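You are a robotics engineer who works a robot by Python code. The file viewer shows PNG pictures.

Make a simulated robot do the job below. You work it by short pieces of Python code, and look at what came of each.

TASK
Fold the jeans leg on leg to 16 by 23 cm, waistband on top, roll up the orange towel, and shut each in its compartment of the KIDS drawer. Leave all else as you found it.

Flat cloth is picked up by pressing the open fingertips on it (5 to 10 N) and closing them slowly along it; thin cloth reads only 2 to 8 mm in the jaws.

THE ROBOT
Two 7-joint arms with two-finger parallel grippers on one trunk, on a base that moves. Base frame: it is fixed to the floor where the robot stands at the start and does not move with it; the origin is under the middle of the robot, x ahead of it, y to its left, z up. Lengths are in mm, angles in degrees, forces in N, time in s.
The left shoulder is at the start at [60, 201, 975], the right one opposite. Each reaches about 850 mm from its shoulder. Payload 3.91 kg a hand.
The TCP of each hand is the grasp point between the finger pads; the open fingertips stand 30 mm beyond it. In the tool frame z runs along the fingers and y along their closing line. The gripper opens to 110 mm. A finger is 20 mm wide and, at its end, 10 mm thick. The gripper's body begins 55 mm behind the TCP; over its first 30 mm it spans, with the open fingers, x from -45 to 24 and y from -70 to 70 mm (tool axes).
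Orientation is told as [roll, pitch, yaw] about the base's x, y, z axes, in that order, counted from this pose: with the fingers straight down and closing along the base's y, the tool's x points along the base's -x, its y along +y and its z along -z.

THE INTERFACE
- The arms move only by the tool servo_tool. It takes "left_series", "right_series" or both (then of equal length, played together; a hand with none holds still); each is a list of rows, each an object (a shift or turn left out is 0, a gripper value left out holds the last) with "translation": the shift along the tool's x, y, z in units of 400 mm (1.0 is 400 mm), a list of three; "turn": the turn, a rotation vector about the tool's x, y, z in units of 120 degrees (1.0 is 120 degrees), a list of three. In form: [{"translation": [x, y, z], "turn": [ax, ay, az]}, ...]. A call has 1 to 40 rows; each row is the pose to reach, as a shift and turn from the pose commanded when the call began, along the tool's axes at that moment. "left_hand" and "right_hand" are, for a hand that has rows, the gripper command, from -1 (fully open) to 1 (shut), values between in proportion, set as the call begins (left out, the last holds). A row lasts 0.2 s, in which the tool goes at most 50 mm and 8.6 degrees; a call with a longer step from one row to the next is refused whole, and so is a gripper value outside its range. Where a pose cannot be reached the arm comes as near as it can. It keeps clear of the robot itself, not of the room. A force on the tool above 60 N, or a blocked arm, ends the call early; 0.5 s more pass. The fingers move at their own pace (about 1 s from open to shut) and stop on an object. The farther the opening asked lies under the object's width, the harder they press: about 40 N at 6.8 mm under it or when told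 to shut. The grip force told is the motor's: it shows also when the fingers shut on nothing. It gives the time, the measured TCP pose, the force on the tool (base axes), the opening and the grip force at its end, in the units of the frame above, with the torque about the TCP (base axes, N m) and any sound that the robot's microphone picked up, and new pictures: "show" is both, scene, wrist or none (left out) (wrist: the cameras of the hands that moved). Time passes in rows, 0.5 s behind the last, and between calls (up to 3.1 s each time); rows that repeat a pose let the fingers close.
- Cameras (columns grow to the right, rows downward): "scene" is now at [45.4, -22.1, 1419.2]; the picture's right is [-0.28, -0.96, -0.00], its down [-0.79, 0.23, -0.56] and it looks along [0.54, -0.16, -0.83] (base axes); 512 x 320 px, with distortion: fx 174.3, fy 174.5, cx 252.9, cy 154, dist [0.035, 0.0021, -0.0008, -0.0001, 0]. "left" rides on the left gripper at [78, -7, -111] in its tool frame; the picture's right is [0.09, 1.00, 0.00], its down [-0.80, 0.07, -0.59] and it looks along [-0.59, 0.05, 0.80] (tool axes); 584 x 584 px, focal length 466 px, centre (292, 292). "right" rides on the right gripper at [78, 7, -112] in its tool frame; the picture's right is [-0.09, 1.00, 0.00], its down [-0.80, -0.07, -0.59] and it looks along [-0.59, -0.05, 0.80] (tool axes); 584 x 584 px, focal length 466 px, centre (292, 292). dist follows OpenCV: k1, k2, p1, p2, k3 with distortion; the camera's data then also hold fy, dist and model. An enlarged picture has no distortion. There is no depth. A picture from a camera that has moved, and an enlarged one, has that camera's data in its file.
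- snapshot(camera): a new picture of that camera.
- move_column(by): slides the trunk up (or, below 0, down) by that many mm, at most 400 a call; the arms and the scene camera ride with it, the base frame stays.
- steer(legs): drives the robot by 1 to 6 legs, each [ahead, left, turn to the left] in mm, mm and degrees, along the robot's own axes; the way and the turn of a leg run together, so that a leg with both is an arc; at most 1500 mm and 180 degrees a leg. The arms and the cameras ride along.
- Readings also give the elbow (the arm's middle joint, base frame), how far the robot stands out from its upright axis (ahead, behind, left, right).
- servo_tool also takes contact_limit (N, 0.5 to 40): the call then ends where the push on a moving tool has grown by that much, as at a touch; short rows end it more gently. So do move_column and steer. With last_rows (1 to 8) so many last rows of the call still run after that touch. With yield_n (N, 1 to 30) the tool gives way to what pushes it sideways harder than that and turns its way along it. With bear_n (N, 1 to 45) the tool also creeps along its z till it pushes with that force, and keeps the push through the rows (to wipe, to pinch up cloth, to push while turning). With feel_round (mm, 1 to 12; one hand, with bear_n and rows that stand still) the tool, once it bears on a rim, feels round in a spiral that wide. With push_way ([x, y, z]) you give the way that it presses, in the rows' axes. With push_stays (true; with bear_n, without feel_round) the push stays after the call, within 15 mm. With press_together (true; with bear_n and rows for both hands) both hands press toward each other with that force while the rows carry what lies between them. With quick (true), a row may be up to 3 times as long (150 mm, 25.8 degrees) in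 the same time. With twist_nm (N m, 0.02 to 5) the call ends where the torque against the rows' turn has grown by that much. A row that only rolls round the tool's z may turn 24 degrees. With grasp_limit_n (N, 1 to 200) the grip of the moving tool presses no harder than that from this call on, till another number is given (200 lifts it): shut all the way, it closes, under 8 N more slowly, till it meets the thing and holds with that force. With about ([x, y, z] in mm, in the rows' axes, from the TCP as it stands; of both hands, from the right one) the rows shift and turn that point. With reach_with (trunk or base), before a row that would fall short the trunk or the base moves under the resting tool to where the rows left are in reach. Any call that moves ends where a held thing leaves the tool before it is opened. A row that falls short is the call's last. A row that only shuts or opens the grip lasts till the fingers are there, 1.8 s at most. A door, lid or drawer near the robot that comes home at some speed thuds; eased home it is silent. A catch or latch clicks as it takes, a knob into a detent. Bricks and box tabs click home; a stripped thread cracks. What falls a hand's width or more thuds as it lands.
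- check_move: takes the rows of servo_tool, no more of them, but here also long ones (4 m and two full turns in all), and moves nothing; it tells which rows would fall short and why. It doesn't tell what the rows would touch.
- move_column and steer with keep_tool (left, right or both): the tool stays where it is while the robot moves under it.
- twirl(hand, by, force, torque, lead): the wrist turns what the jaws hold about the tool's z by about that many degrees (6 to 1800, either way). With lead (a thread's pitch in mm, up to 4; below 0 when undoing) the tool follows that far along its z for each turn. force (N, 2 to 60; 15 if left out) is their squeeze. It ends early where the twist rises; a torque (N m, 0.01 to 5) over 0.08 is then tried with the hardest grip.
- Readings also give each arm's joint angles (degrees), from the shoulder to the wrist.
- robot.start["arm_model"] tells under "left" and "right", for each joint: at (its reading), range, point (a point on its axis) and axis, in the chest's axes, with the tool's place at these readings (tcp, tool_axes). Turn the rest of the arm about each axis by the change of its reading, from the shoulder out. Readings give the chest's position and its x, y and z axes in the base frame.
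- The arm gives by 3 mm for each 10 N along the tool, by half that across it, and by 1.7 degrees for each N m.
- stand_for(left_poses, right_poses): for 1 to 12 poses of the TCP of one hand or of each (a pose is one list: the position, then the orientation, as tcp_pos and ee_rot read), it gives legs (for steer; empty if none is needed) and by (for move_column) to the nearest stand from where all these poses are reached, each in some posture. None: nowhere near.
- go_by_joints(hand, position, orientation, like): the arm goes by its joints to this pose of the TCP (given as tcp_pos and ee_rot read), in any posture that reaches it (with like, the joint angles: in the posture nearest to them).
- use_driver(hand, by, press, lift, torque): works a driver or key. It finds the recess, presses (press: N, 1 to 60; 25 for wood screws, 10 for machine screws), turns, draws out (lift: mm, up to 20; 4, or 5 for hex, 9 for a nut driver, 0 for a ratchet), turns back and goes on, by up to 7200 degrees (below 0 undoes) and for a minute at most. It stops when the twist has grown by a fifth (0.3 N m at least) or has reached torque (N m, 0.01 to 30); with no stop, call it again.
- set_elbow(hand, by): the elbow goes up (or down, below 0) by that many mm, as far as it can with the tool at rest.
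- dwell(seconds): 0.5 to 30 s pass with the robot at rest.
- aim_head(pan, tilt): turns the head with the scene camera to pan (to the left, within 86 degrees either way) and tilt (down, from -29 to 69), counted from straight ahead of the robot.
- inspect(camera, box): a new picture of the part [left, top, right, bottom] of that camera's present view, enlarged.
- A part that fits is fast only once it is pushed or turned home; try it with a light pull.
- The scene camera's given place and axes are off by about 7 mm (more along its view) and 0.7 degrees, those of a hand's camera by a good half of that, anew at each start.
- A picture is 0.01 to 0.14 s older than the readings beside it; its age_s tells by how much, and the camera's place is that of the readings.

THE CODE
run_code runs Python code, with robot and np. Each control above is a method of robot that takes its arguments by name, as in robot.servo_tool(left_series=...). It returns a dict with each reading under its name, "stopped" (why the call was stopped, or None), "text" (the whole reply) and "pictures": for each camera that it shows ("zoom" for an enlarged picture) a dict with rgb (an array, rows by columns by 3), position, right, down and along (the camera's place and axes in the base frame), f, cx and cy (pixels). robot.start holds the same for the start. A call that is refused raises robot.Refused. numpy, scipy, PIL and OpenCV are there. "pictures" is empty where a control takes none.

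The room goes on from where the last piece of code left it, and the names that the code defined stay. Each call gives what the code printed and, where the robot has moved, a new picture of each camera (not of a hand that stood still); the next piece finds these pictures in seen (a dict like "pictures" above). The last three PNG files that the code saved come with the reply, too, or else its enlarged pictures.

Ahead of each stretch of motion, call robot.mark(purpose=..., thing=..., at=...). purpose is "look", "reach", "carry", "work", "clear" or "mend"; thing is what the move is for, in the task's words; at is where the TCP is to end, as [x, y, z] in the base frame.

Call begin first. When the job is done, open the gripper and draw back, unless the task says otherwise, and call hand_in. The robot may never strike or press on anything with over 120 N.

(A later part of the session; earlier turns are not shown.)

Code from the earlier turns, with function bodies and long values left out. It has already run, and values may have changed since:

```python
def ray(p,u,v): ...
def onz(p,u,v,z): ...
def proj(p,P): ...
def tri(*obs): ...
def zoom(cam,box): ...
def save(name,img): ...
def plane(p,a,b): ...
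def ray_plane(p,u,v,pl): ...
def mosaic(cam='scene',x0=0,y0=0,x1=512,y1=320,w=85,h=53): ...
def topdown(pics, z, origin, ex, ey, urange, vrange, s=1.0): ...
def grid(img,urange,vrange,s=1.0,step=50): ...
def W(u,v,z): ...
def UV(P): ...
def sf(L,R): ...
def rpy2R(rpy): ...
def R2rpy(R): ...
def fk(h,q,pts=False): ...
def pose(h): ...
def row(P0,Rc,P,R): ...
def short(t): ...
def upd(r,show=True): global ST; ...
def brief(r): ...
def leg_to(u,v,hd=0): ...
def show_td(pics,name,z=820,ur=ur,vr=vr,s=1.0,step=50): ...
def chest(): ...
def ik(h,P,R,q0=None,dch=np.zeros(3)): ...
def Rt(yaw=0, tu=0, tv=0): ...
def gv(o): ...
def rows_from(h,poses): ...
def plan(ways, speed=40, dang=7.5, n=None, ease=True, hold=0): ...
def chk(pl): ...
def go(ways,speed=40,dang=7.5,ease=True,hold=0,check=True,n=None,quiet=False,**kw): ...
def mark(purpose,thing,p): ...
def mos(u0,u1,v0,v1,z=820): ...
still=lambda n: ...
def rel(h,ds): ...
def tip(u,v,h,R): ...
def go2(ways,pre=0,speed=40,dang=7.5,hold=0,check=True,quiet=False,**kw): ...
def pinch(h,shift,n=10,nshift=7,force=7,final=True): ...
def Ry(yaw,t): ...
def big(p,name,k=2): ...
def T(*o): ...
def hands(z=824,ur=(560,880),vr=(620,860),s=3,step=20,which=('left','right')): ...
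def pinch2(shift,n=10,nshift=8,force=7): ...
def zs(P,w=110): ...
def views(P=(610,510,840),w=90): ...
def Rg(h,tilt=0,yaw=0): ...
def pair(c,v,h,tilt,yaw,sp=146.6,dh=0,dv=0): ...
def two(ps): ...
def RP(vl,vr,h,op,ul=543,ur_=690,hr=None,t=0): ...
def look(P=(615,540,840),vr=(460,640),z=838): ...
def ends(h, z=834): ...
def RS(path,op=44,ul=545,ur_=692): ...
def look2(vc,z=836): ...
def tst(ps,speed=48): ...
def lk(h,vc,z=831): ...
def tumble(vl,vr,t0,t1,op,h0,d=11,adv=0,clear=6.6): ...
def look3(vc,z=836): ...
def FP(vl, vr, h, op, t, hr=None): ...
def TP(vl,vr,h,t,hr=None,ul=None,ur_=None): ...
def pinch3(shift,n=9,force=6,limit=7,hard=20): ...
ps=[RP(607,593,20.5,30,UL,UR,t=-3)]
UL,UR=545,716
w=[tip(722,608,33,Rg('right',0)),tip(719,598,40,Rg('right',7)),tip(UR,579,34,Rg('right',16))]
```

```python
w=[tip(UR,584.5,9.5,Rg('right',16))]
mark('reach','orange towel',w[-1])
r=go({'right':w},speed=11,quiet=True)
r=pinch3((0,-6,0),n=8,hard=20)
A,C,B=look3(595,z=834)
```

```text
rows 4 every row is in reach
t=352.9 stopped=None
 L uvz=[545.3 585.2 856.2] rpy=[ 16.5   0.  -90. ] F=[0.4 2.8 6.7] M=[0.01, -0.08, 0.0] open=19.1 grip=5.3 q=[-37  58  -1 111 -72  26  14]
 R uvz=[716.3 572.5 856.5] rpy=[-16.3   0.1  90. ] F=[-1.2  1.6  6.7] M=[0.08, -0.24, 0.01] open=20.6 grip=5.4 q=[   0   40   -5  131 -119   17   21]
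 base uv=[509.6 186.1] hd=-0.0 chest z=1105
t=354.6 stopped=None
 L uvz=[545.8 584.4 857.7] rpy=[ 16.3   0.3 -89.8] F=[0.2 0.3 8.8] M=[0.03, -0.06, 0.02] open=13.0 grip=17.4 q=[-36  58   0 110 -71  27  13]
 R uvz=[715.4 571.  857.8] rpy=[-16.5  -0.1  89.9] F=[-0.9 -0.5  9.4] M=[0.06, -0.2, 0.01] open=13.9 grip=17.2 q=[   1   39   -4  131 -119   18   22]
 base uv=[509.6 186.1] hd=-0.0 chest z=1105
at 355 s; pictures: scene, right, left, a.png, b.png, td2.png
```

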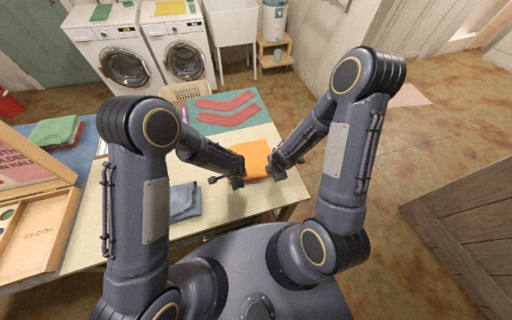

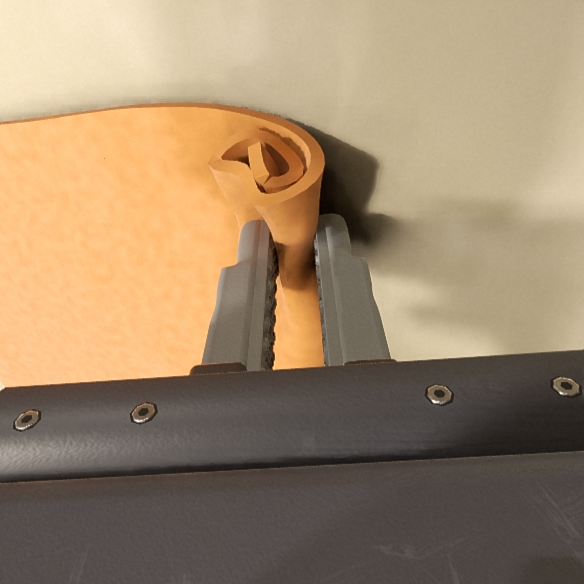

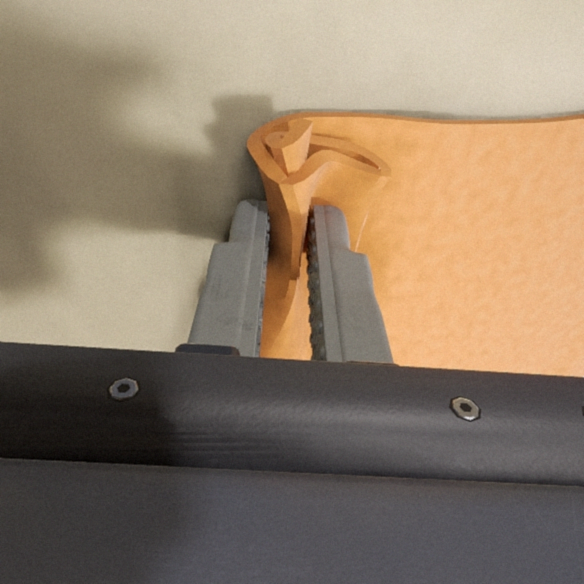

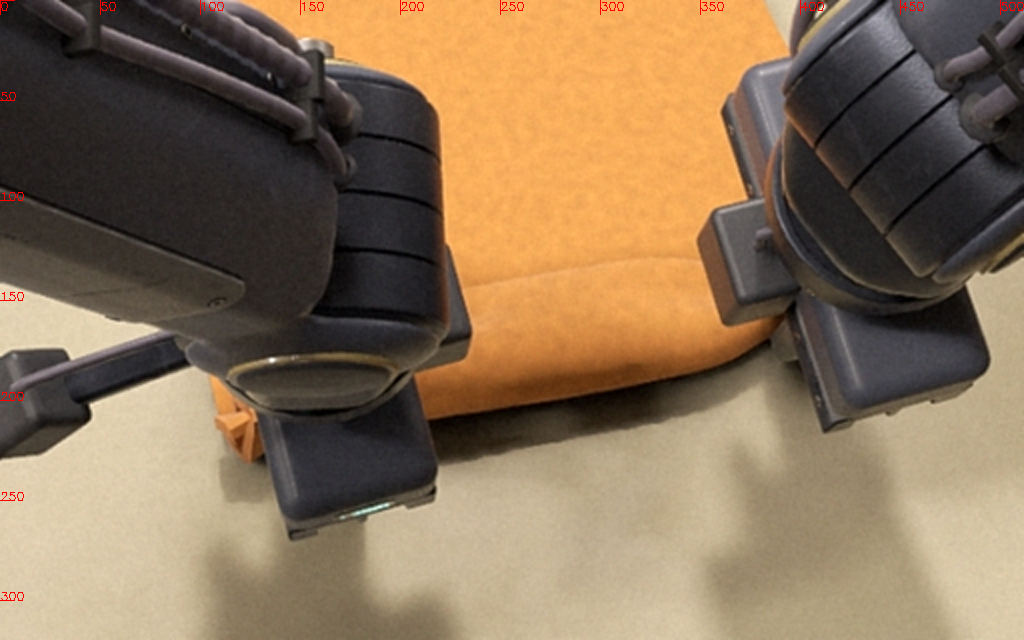

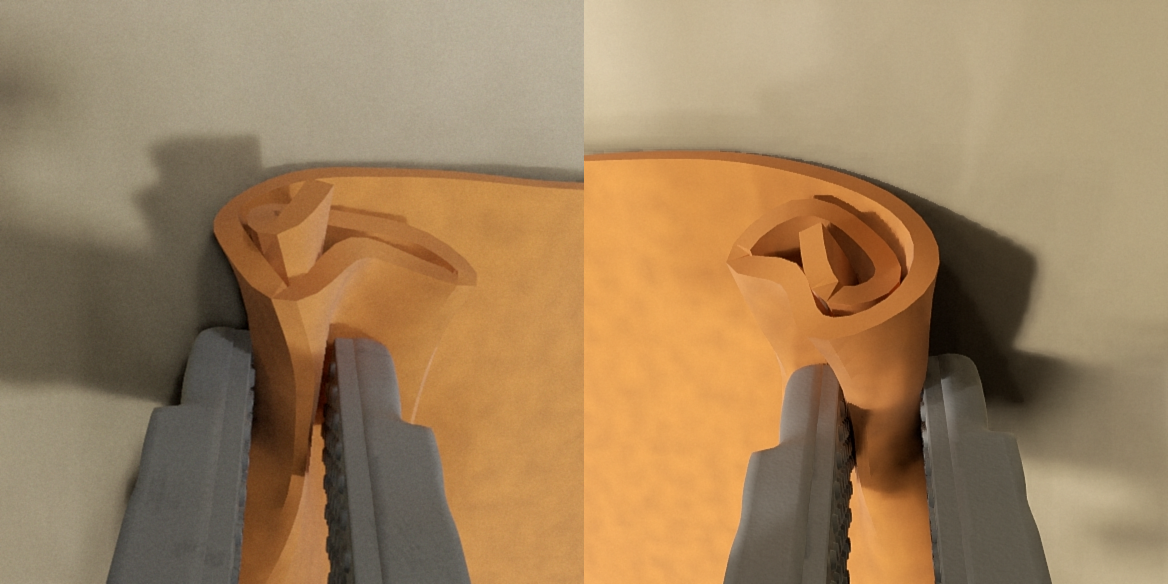

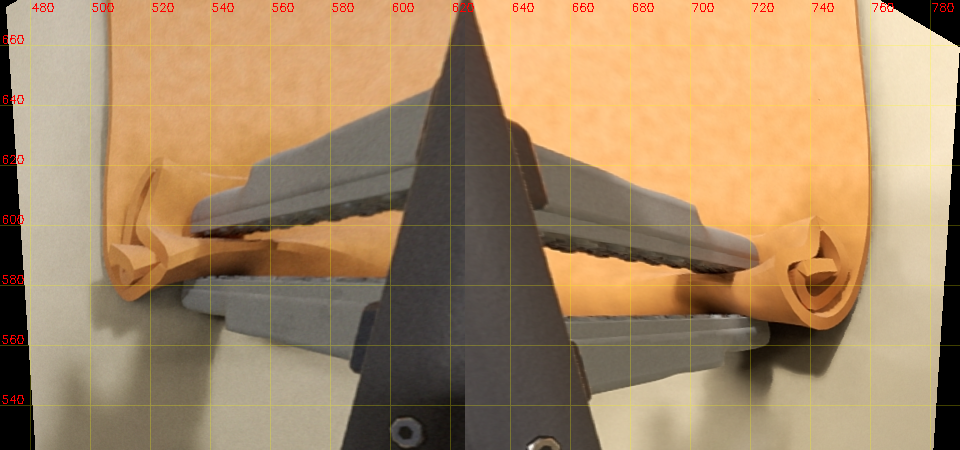

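```python
UL,UR=545.6,715.6
ps=[TP(vl,vr,hl,t,hr=hr) for vl,vr,hl,hr,t in [(579,578,14,14,12),(582,582,27,24,0),(597,595,35,30,-22),(614,608,32,29,-40),(625,617,25,24,-42)]]
mark('work','orange towel',ps[-1][1])
r=go(two(ps),speed=12,dang=7,hold=1)
A,C,B=look3(615,z=836)
```

```text
rows 12 every row is in reach
t=357.7 stopped=None
 L uvz=[544.4 644.6 864.6] rpy=[-42.   -0.4 -90.1] F=[1.7 0.3 0. ] M=[0.08, 0.01, -0.05] open=9.6 grip=18.1 q=[ -9  84  27  50 -24  96 -51]
 R uvz=[716.6 637.1 862.4] rpy=[42.6 -0.2 90.1] F=[-1.4  1.1  2.5] M=[-0.03, 0.05, 0.04] open=11.6 grip=18.4 q=[ 10  66  12  69 -26  91 -73]
 base uv=[509.6 186.1] hd=-0.0 chest z=1105
at 358 s; pictures: scene, right, left, a.png, b.png, td2.png
```

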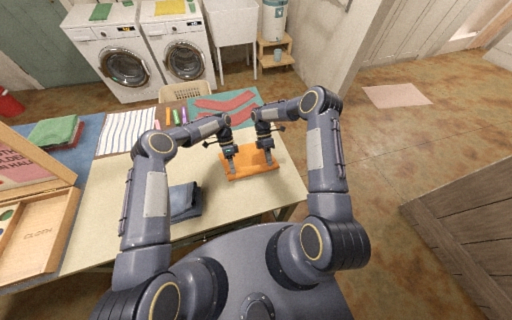

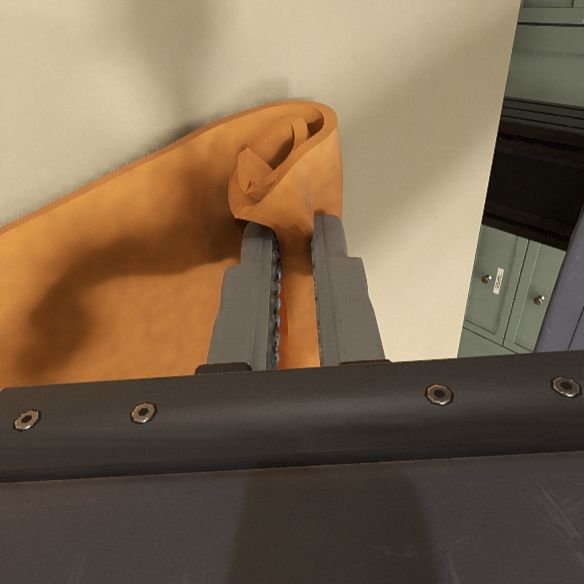

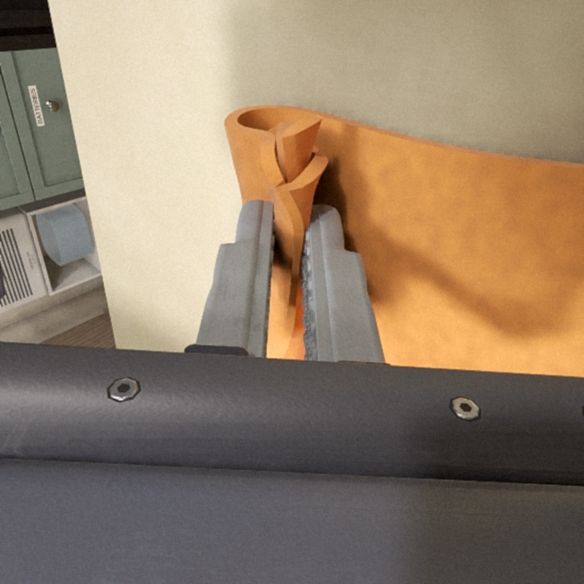

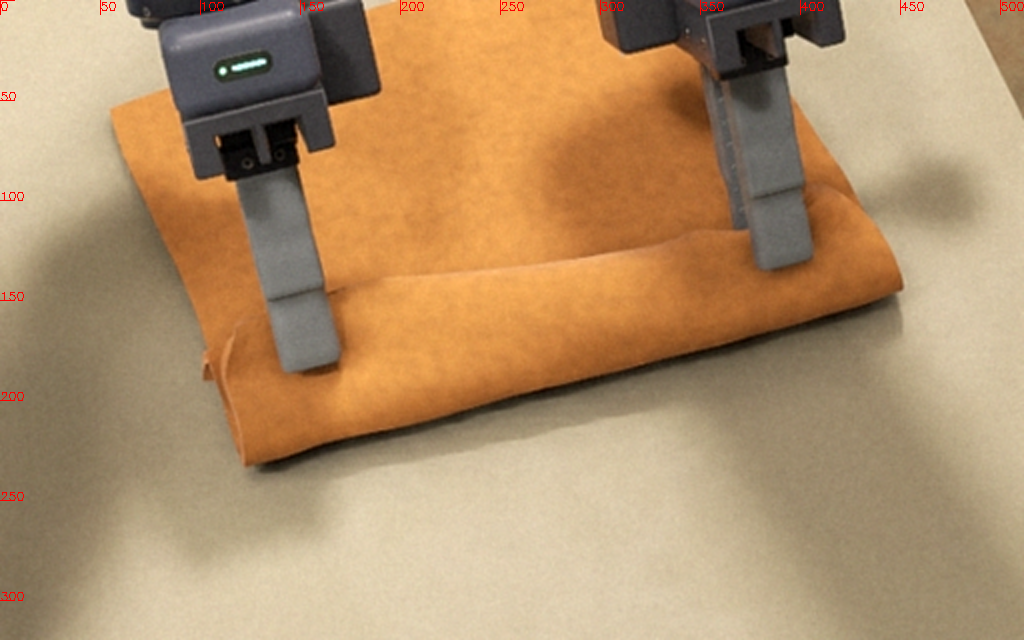

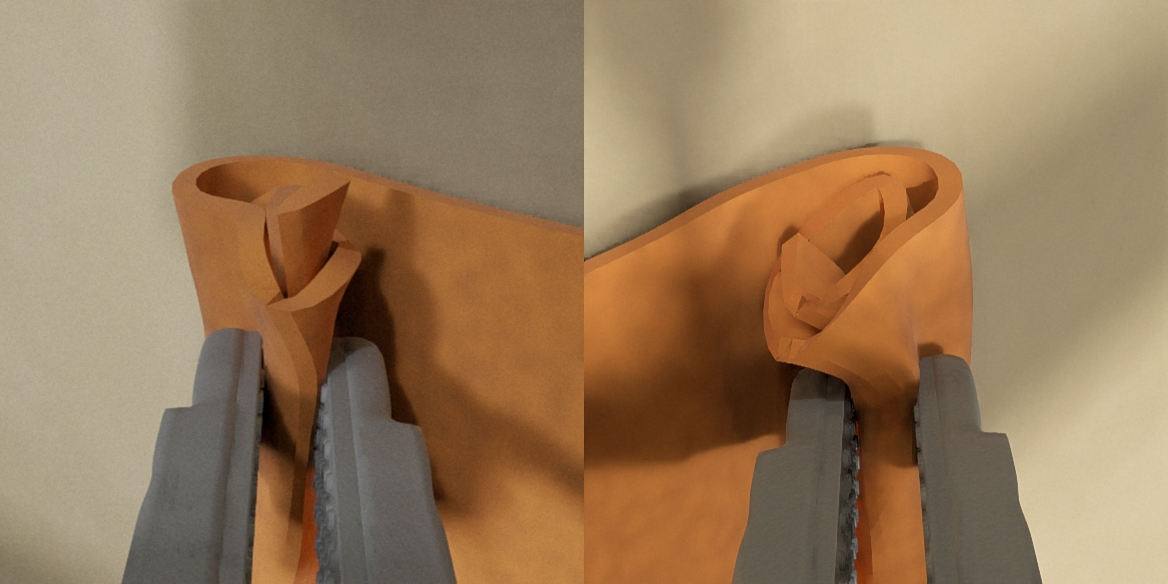

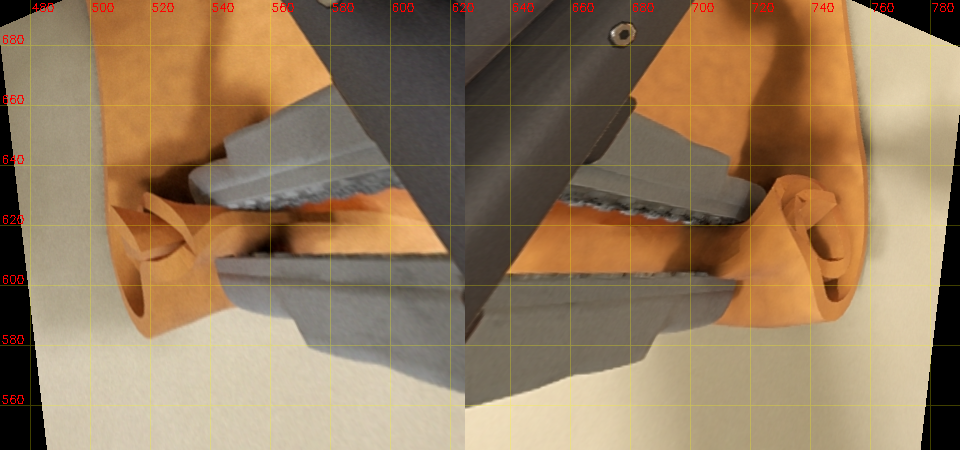

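```python
UL,UR=546.3,715
ps=[TP(627,620,25,-29),TP(629,623,24,-15)]
mark('work','orange towel',ps[-1][1])
r=go(two(ps),speed=5,dang=7.5)
ps=[RP(627,620,24,38,UL,UR,t=-4)]
r=go(two(ps),n=2,ease=False,hold=2,left_hand=gv(38),right_hand=gv(38),grasp_limit_n=200)
A,C,B=look3(625,z=834)
```

```text
rows 5 every row is in reach
t=359.2 stopped=None
 L uvz=[546.8 637.4 872.4] rpy=[-15.4   0.2 -90.1] F=[ 0.8 -0.1  0.4] M=[0.04, 0.16, -0.02] open=9.3 grip=16.5 q=[-12  68  23  78 -36  65 -39]
 R uvz=[714.8 630.5 872.8] rpy=[14.9  0.5 90.1] F=[-0.3  0.2  0.3] M=[-0.05, 0.07, 0.02] open=10.7 grip=15.1 q=[ 10  49  12  96 -35  57 -63]
 base uv=[509.6 186.1] hd=-0.0 chest z=1105
rows 4 every row is in reach
t=360.1 stopped=None
 L uvz=[546.5 647.8 874.7] rpy=[ -3.7   0.  -90.2] F=[ 0.3  0.2 -0.4] M=[0.02, 0.06, 0.0] open=38.3 grip=0.0 q=[-14  64  20  86 -44  54 -31]
 R uvz=[715.4 641.  874.3] rpy=[ 3.9 -0.4 89.7] F=[-0.3 -0.1  0.1] M=[-0.03, -0.01, 0.01] open=37.7 grip=0.1 q=[  9  45  10 102 -41  44 -58]
 base uv=[509.6 186.1] hd=-0.0 chest z=1106
at 360 s; pictures: scene, right, left, a.png, b.png, td2.png
```

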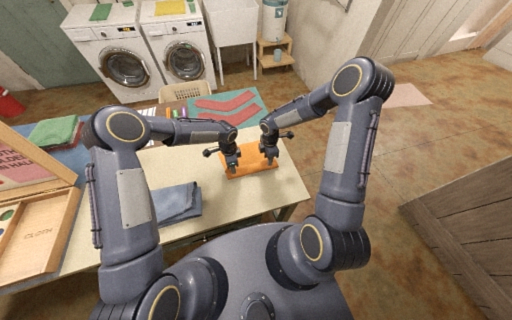

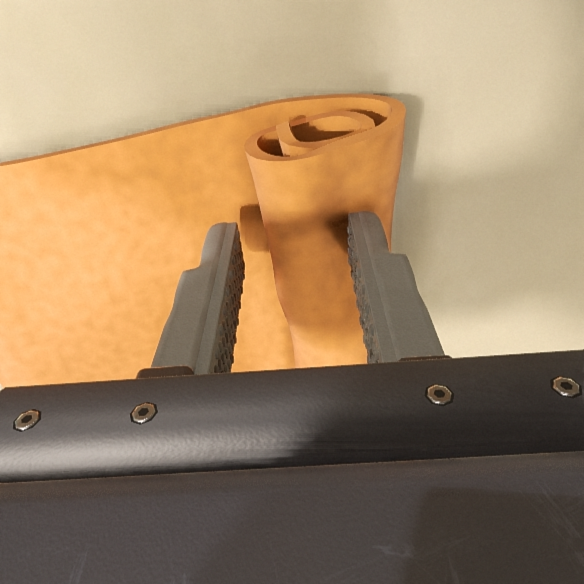

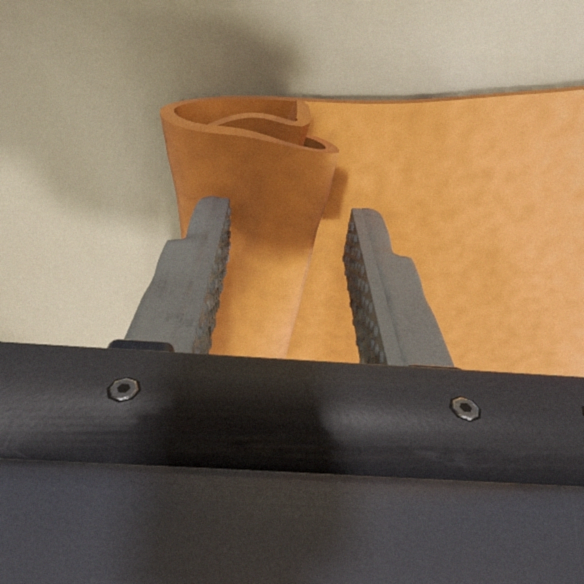

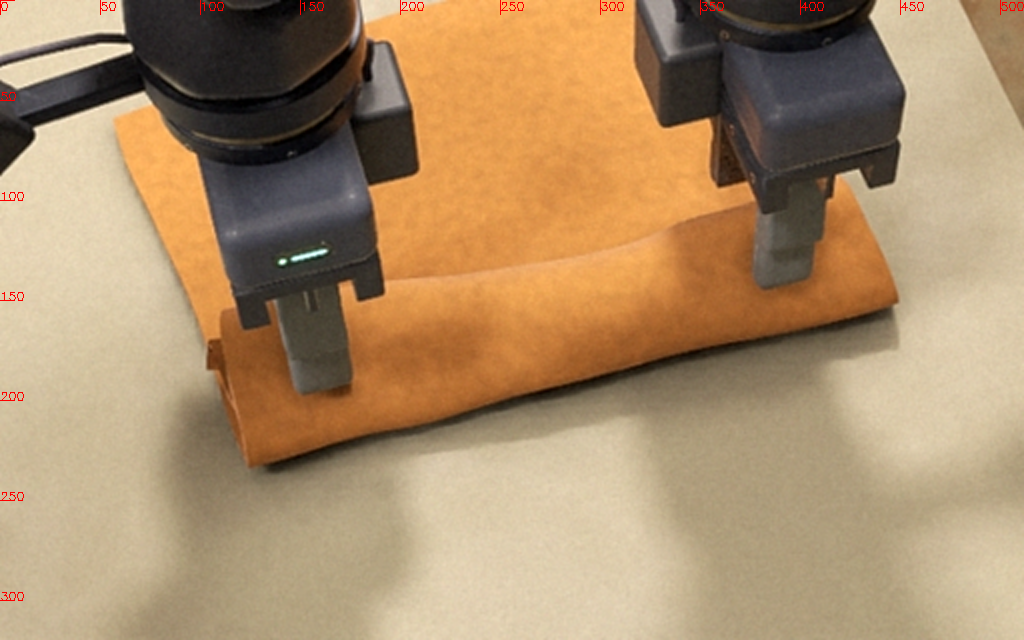

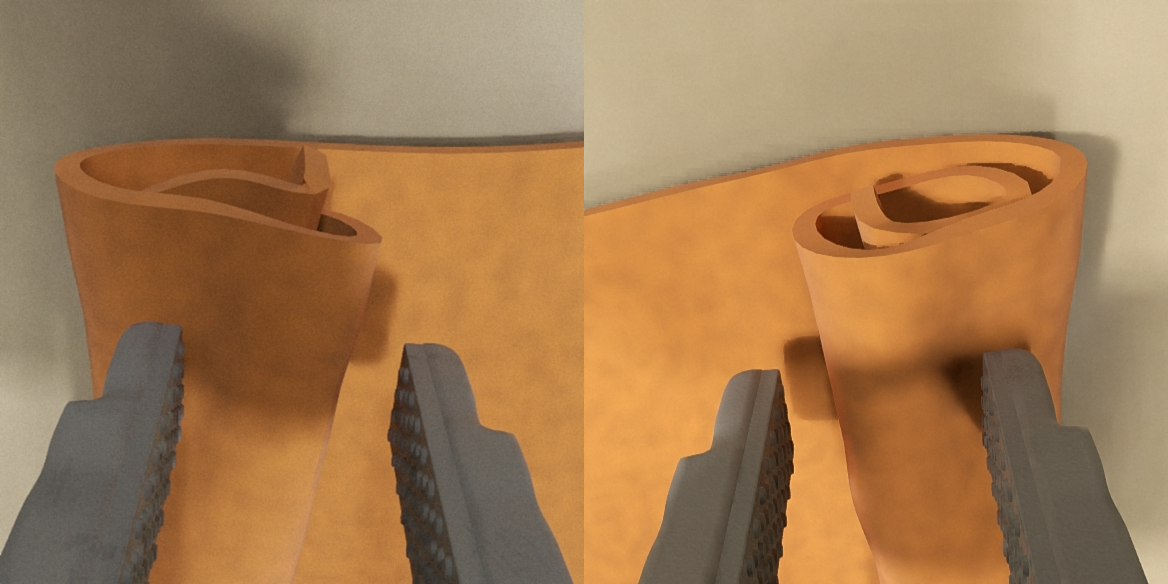

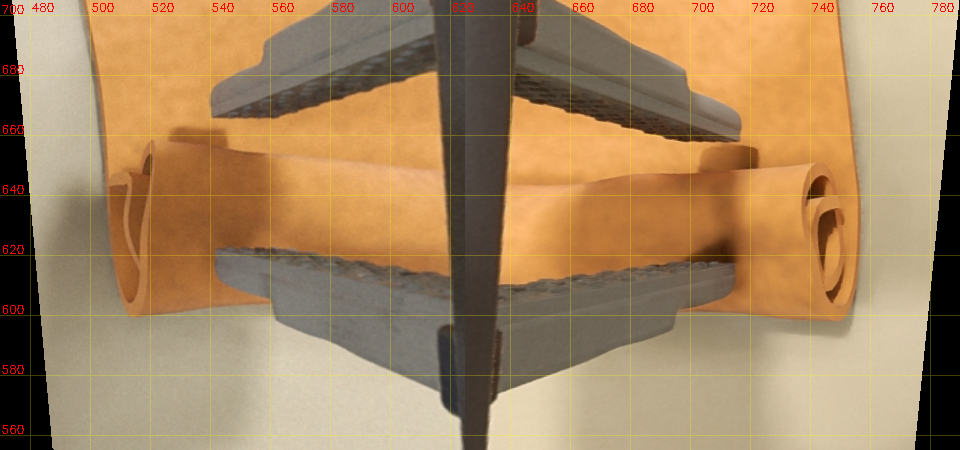

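```python
UL,UR=548,712
ps=[TP(645,639,38,-1),TP(634,630,47,10),TP(613,610,42,24)]
pl=plan(two(ps+[TP(617,614,12,24)]),14);print(robot.check_move(**pl)['text'])
mark('reach','orange towel',ps[-1][1])
r=go(two(ps),speed=14)
A,C,B=look3(640,z=833)
M=mos(470,790,560,800)
show_td(M,'a.png',z=824,ur=(470,790),vr=(560,800),s=3,step=20)
```

```text
every row is in reach
rows 6 every row is in reach
t=362.1 stopped=None
 L uvz=[547.6 600.2 888.2] rpy=[ 23.9  -0.2 -89.8] F=[0.1 0.5 0.1] M=[-0.01, 0.08, 0.01] open=38.3 grip=0.0 q=[-42  55  -4 113 -80  27  23]
 R uvz=[712.1 598.3 889.7] rpy=[-24.    0.1  90.1] F=[-0.4 -0.3 -0.7] M=[-0.02, -0.09, -0.02] open=37.7 grip=0.1 q=[   7   35    5  131 -122   24   22]
 base uv=[509.6 186.1] hd=-0.0 chest z=1105
at 362 s; pictures: scene, right, left, b.png, td2.png, a.png
```

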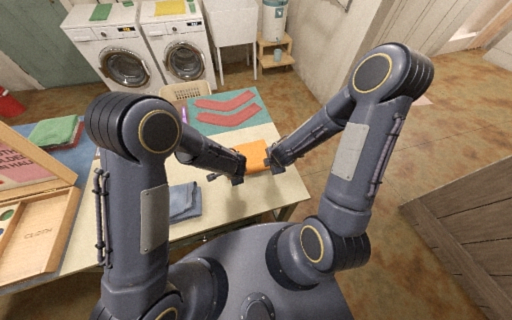

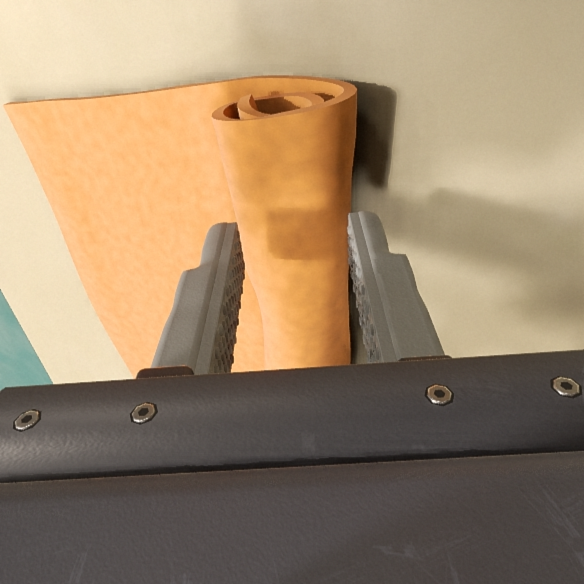

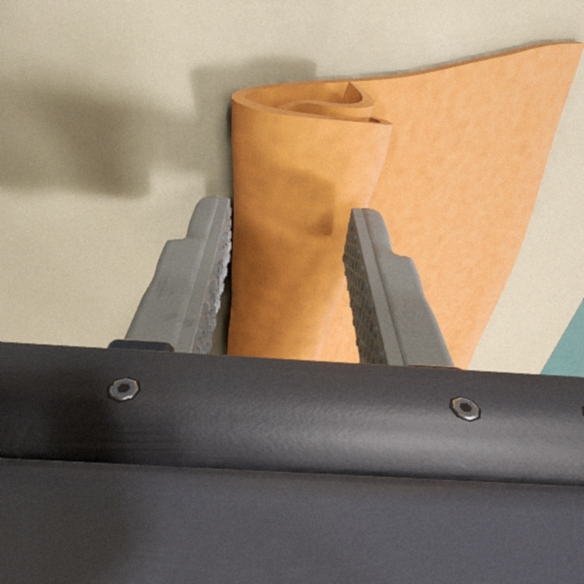

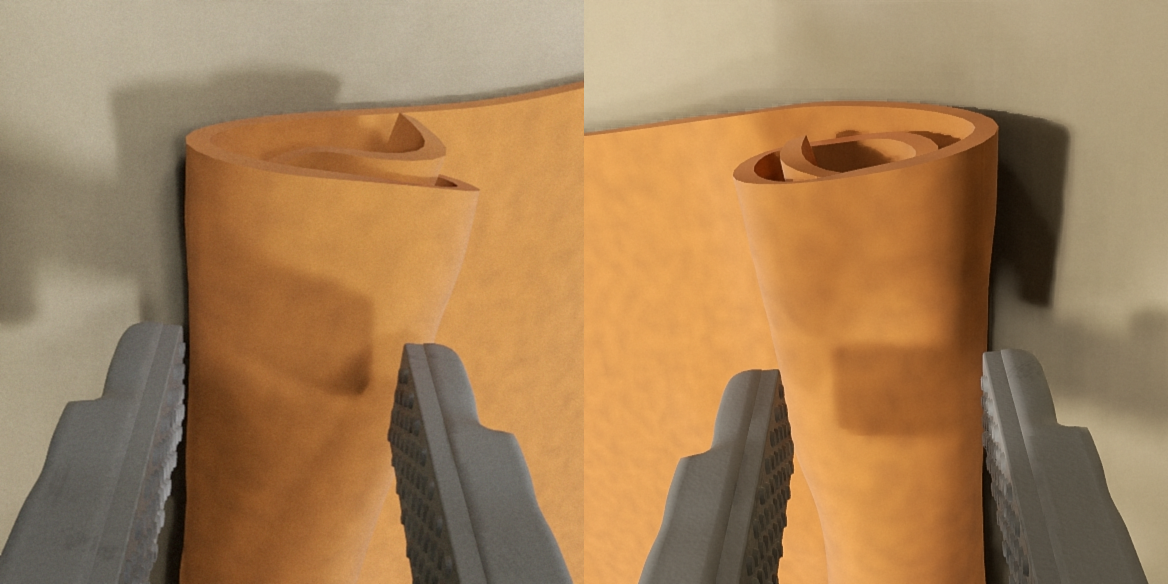

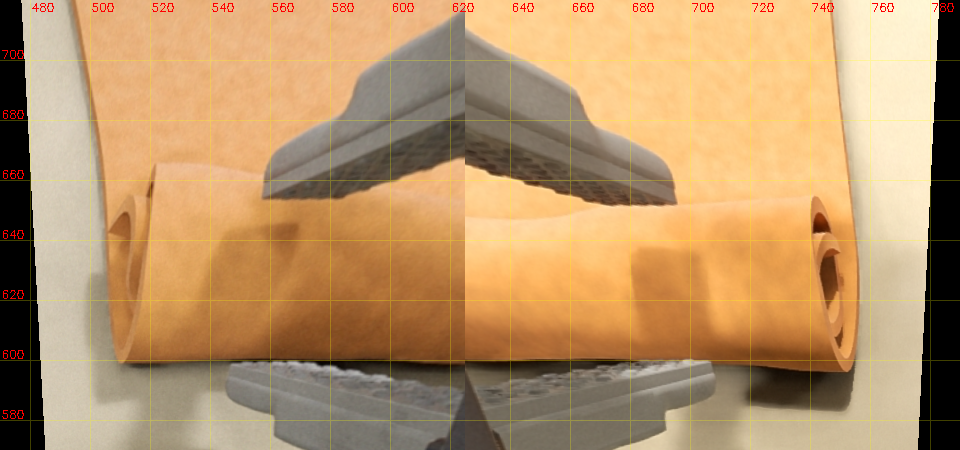

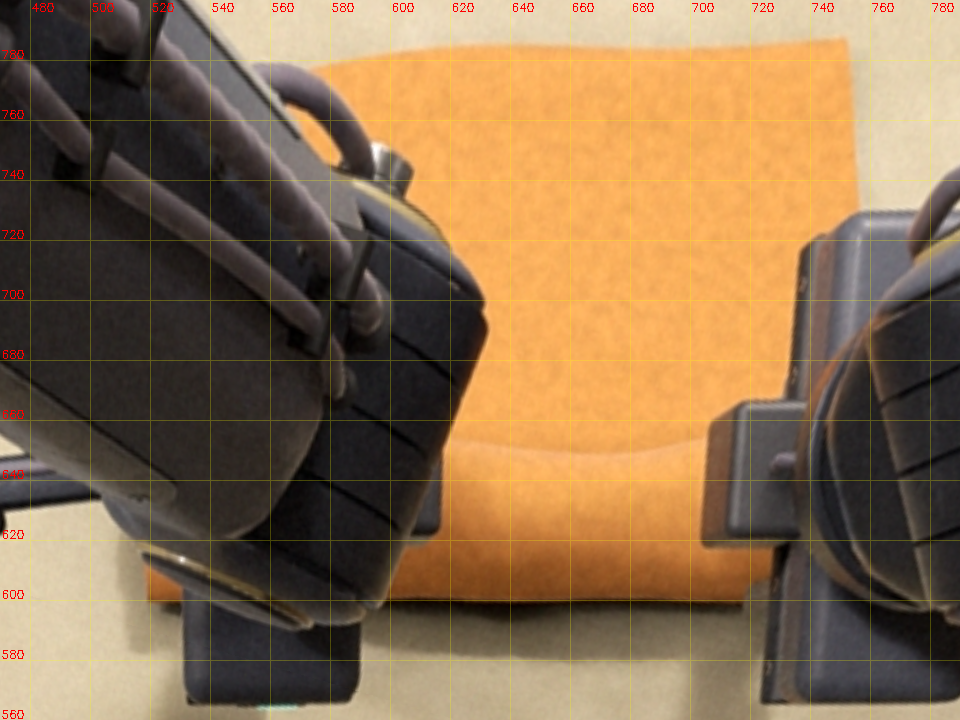

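```python
ps=[TP(613.5,613.5,28,24),TP(615.3,615.3,14,24)]
mark('reach','orange towel',ps[-1][1])
r=go(two(ps),speed=11,quiet=True)
r=pinch3((0,-5,0),n=8,hard=18)
A,C,B=look3(620,z=836)
```

```text
rows 4 every row is in reach
t=368.4 stopped=None
 L uvz=[549.3 602.2 856. ] rpy=[ 24.3   0.1 -90.1] F=[0.9 0.  5.9] M=[0.01, -0.07, 0.0] open=20.6 grip=2.8 q=[-43  60  -7 111 -88  24  32]
 R uvz=[711.8 602.2 855.7] rpy=[-24.5  -0.1  90.1] F=[-2.2  1.7  6.6] M=[0.08, -0.22, 0.0] open=20.6 grip=7.8 q=[  13   43    9  130 -132   29   29]
 base uv=[509.6 186.1] hd=-0.0 chest z=1105
t=369.9 stopped=None
 L uvz=[550.2 601.6 857.9] rpy=[ 24.4   0.  -90.2] F=[ 1.8 -0.1  6.8] M=[-0.02, -0.03, 0.02] open=12.5 grip=14.7 q=[-44  60  -7 111 -88  24  32]
 R uvz=[711.6 601.9 857.8] rpy=[-24.4  -0.2  89.9] F=[-1.7  1.   8.3] M=[0.01, -0.24, -0.01] open=13.3 grip=15.6 q=[  13   42    9  130 -132   29   28]
 base uv=[509.6 186.1] hd=-0.1 chest z=1105
at 370 s; pictures: scene, right, left, a.png, b.png, td2.png
```

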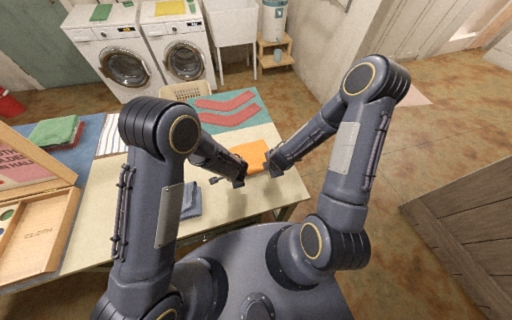

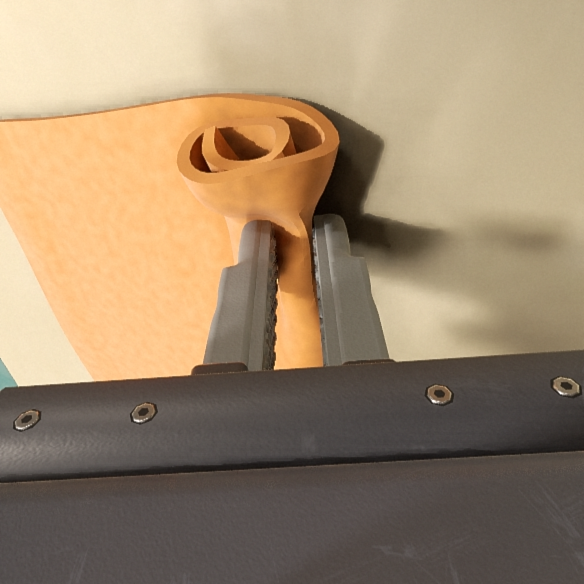

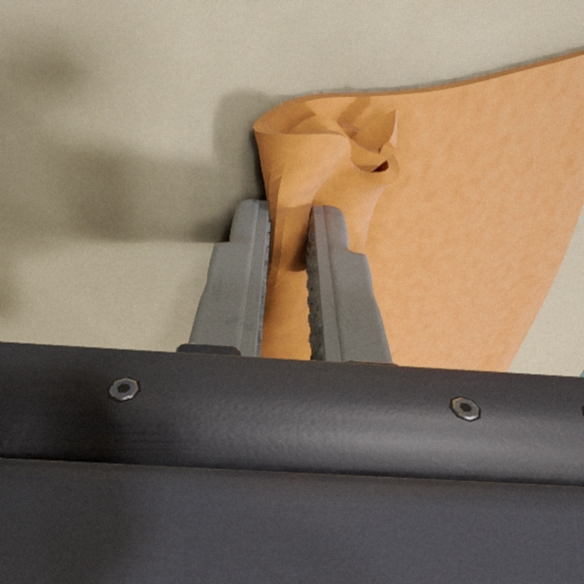

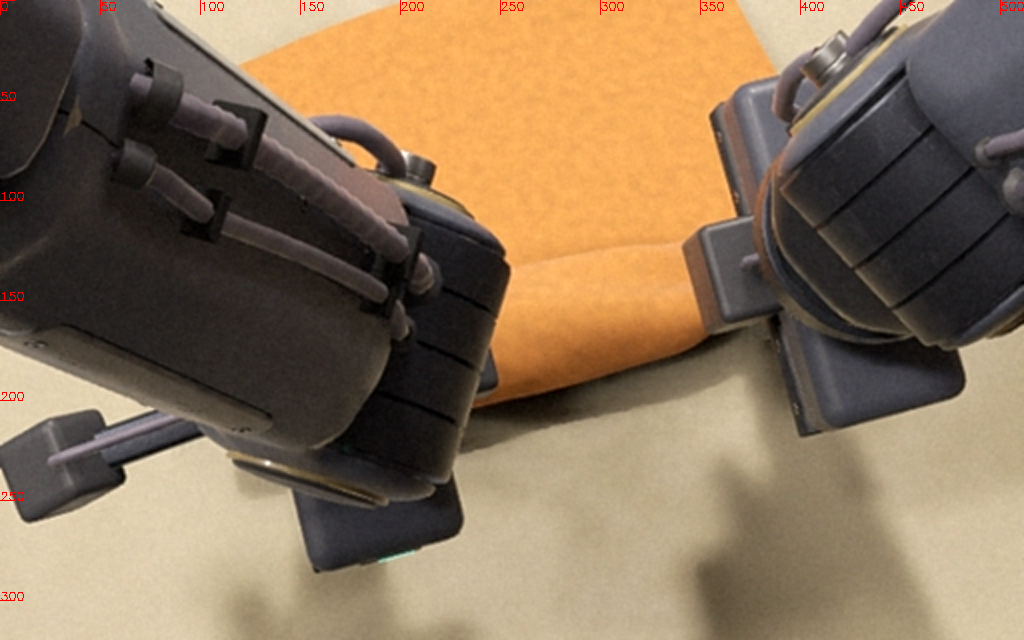

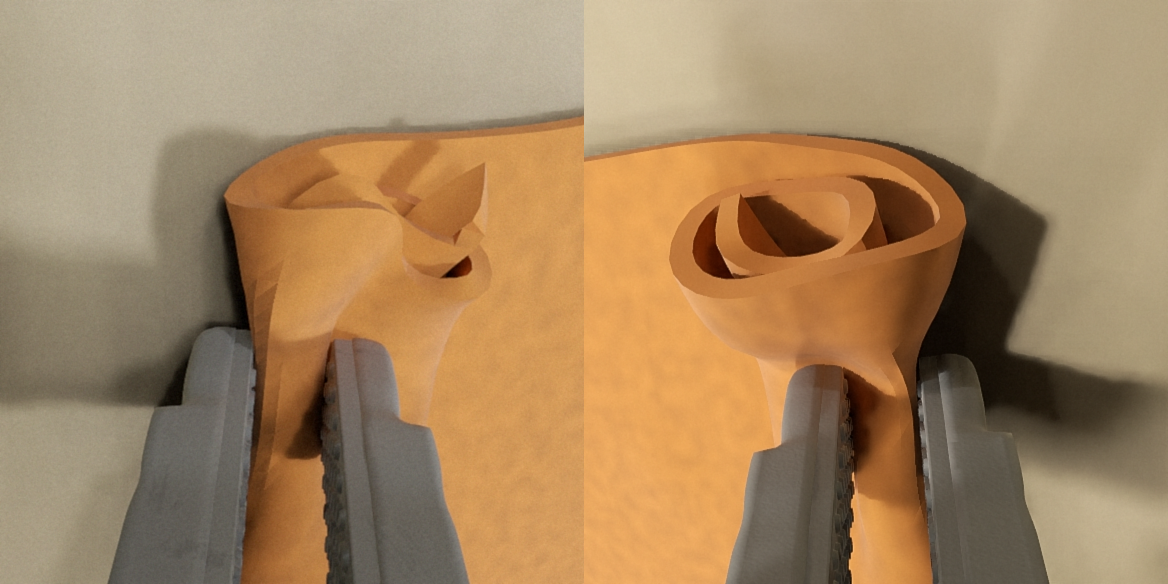

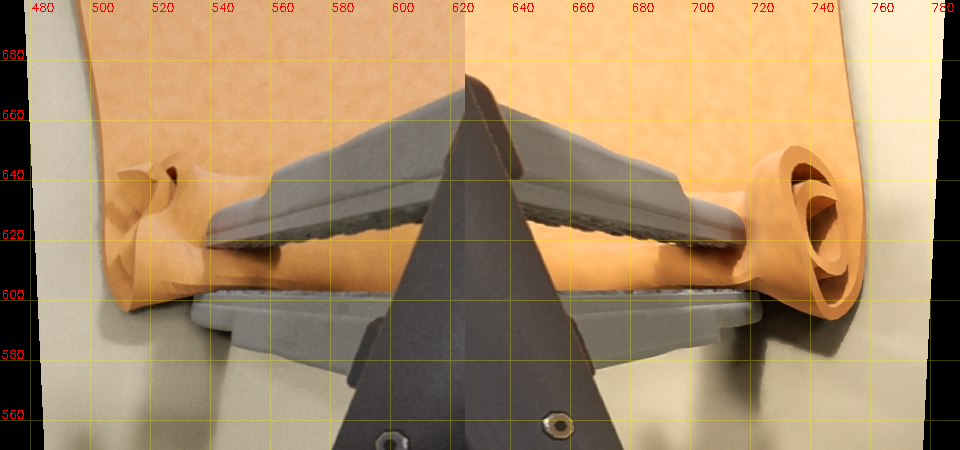

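```python
UL,UR=549.8,711.6
ps=[TP(v,v,h,t) for v,h,t in [(595,16,17),(595,28,4),(607,38,-18),(625,37,-38),(638,28,-42)]]
mark('work','orange towel',ps[-1][1])
r=go(two(ps),speed=13,dang=7.5,hold=1)
A,C,B=look3(630,z=838)
```

```text
rows 13 every row is in reach
t=372.8 stopped=None
 L uvz=[547.5 657.9 867.1] rpy=[-42.5   0.1 -89.7] F=[2.5 0.4 1.1] M=[0.02, 0.05, -0.01] open=8.1 grip=14.7 q=[-10  87  26  44 -24 100 -52]
 R uvz=[711.3 657.2 867.2] rpy=[42.6  0.2 90. ] F=[-1.8  0.8  2.6] M=[0.0, 0.09, -0.01] open=9.3 grip=15.7 q=[ 10  69  14  63 -28  95 -72]
 base uv=[509.6 186.1] hd=-0.1 chest z=1106
at 373 s; pictures: scene, right, left, a.png, b.png, td2.png
```

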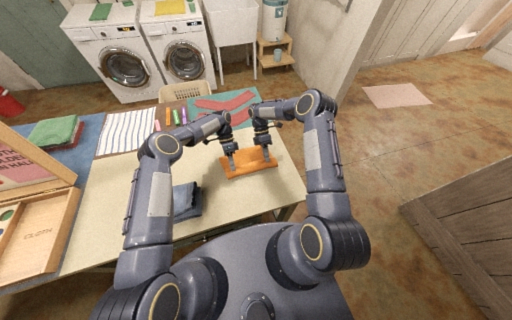

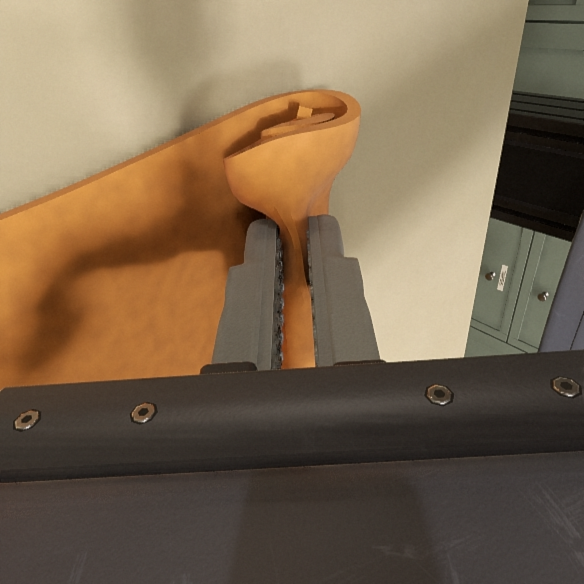

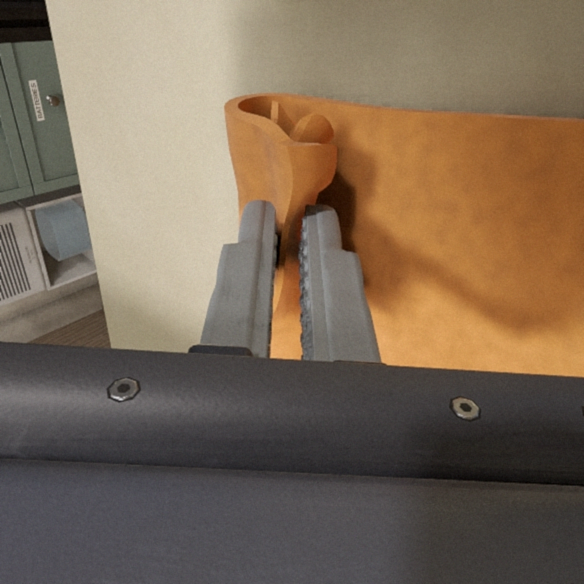

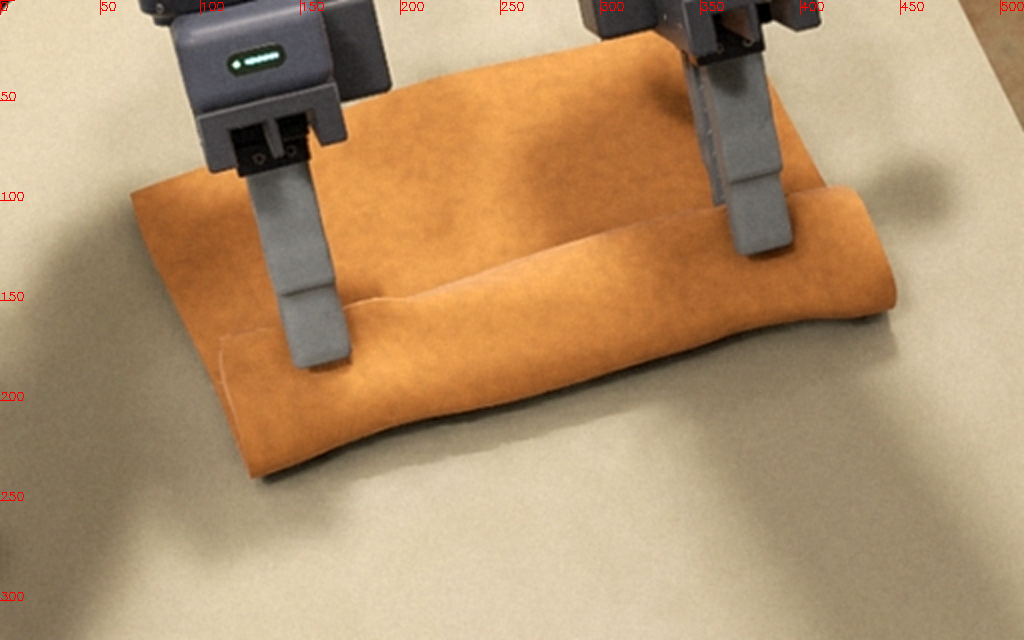

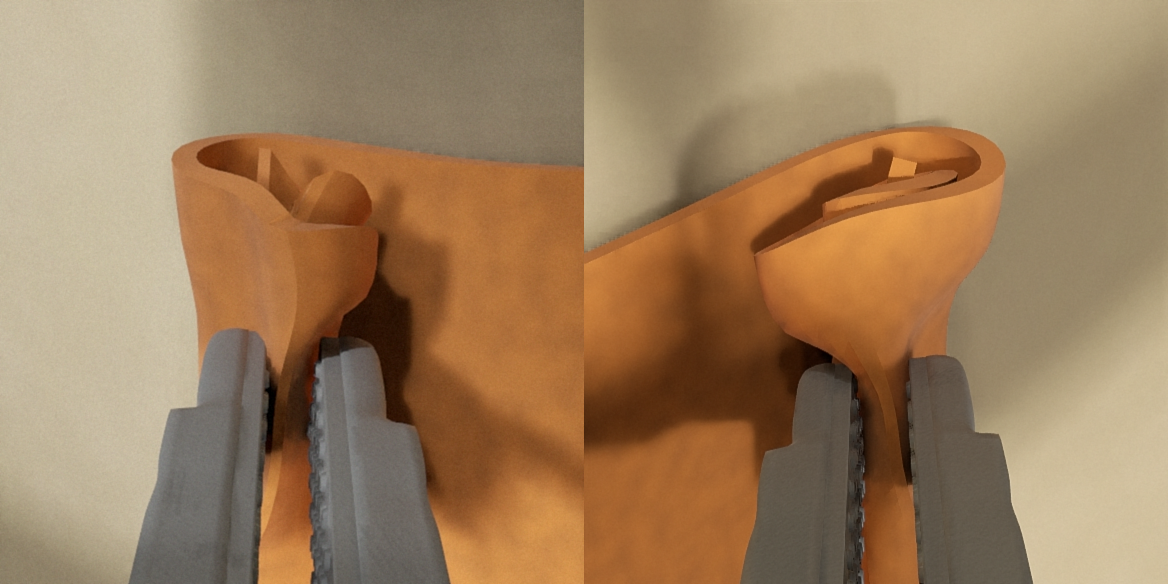

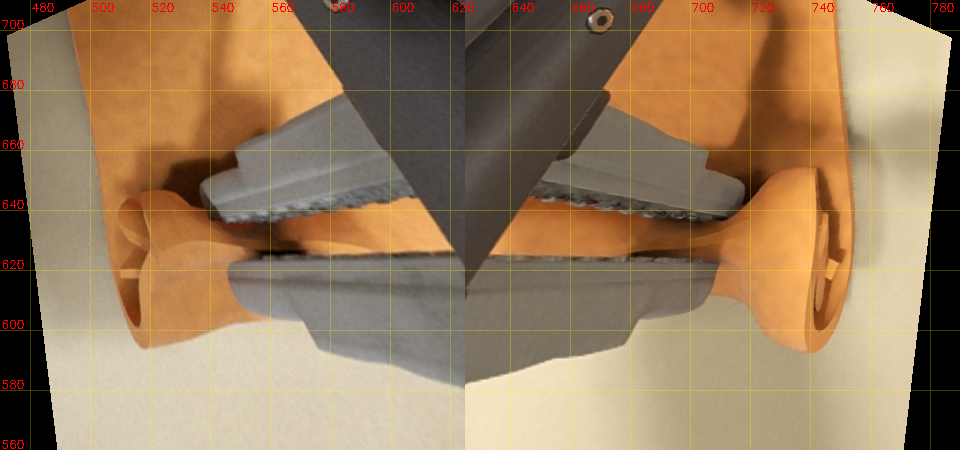

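```python
UL,UR=549.8,710.5
ps=[TP(641,641,29,-29),TP(644,644,29,-15)]
mark('work','orange towel',ps[-1][1])
r=go(two(ps),speed=5,dang=7.5)
ps=[RP(642,642,29,38,UL,UR,t=-4)]
r=go(two(ps),n=2,ease=False,hold=2,left_hand=gv(38),right_hand=gv(38),grasp_limit_n=200)
A,C,B=look3(645,z=836)
```

```text
rows 5 every row is in reach
t=374.4 stopped=None
 L uvz=[549.8 651.8 877.7] rpy=[-15.1   0.  -90.1] F=[0.9 0.  0.5] M=[0.01, 0.16, -0.01] open=7.5 grip=15.0 q=[-12  69  23  75 -35  67 -40]
 R uvz=[710.7 652.2 877.4] rpy=[14.9  0.1 90. ] F=[-1.1 -0.2  1.4] M=[-0.08, 0.11, 0.03] open=8.7 grip=15.0 q=[ 11  51  14  91 -36  61 -64]
 base uv=[509.6 186.1] hd=-0.0 chest z=1105
rows 4 every row is in reach
t=375.4 stopped=None
 L uvz=[549.5 663.2 878.9] rpy=[ -3.9  -0.2 -90.2] F=[0.1 0.6 0. ] M=[-0.01, 0.1, 0.01] open=38.3 grip=0.0 q=[-15  65  19  82 -42  56 -34]
 R uvz=[710.6 662.4 879.1] rpy=[ 3.9  0.  90. ] F=[-0.5 -0.   0.2] M=[-0.07, 0.0, 0.01] open=37.7 grip=0.1 q=[ 10  47  13  98 -41  48 -59]
 base uv=[509.6 186.1] hd=-0.0 chest z=1105
at 375 s; pictures: scene, right, left, a.png, b.png, td2.png
```

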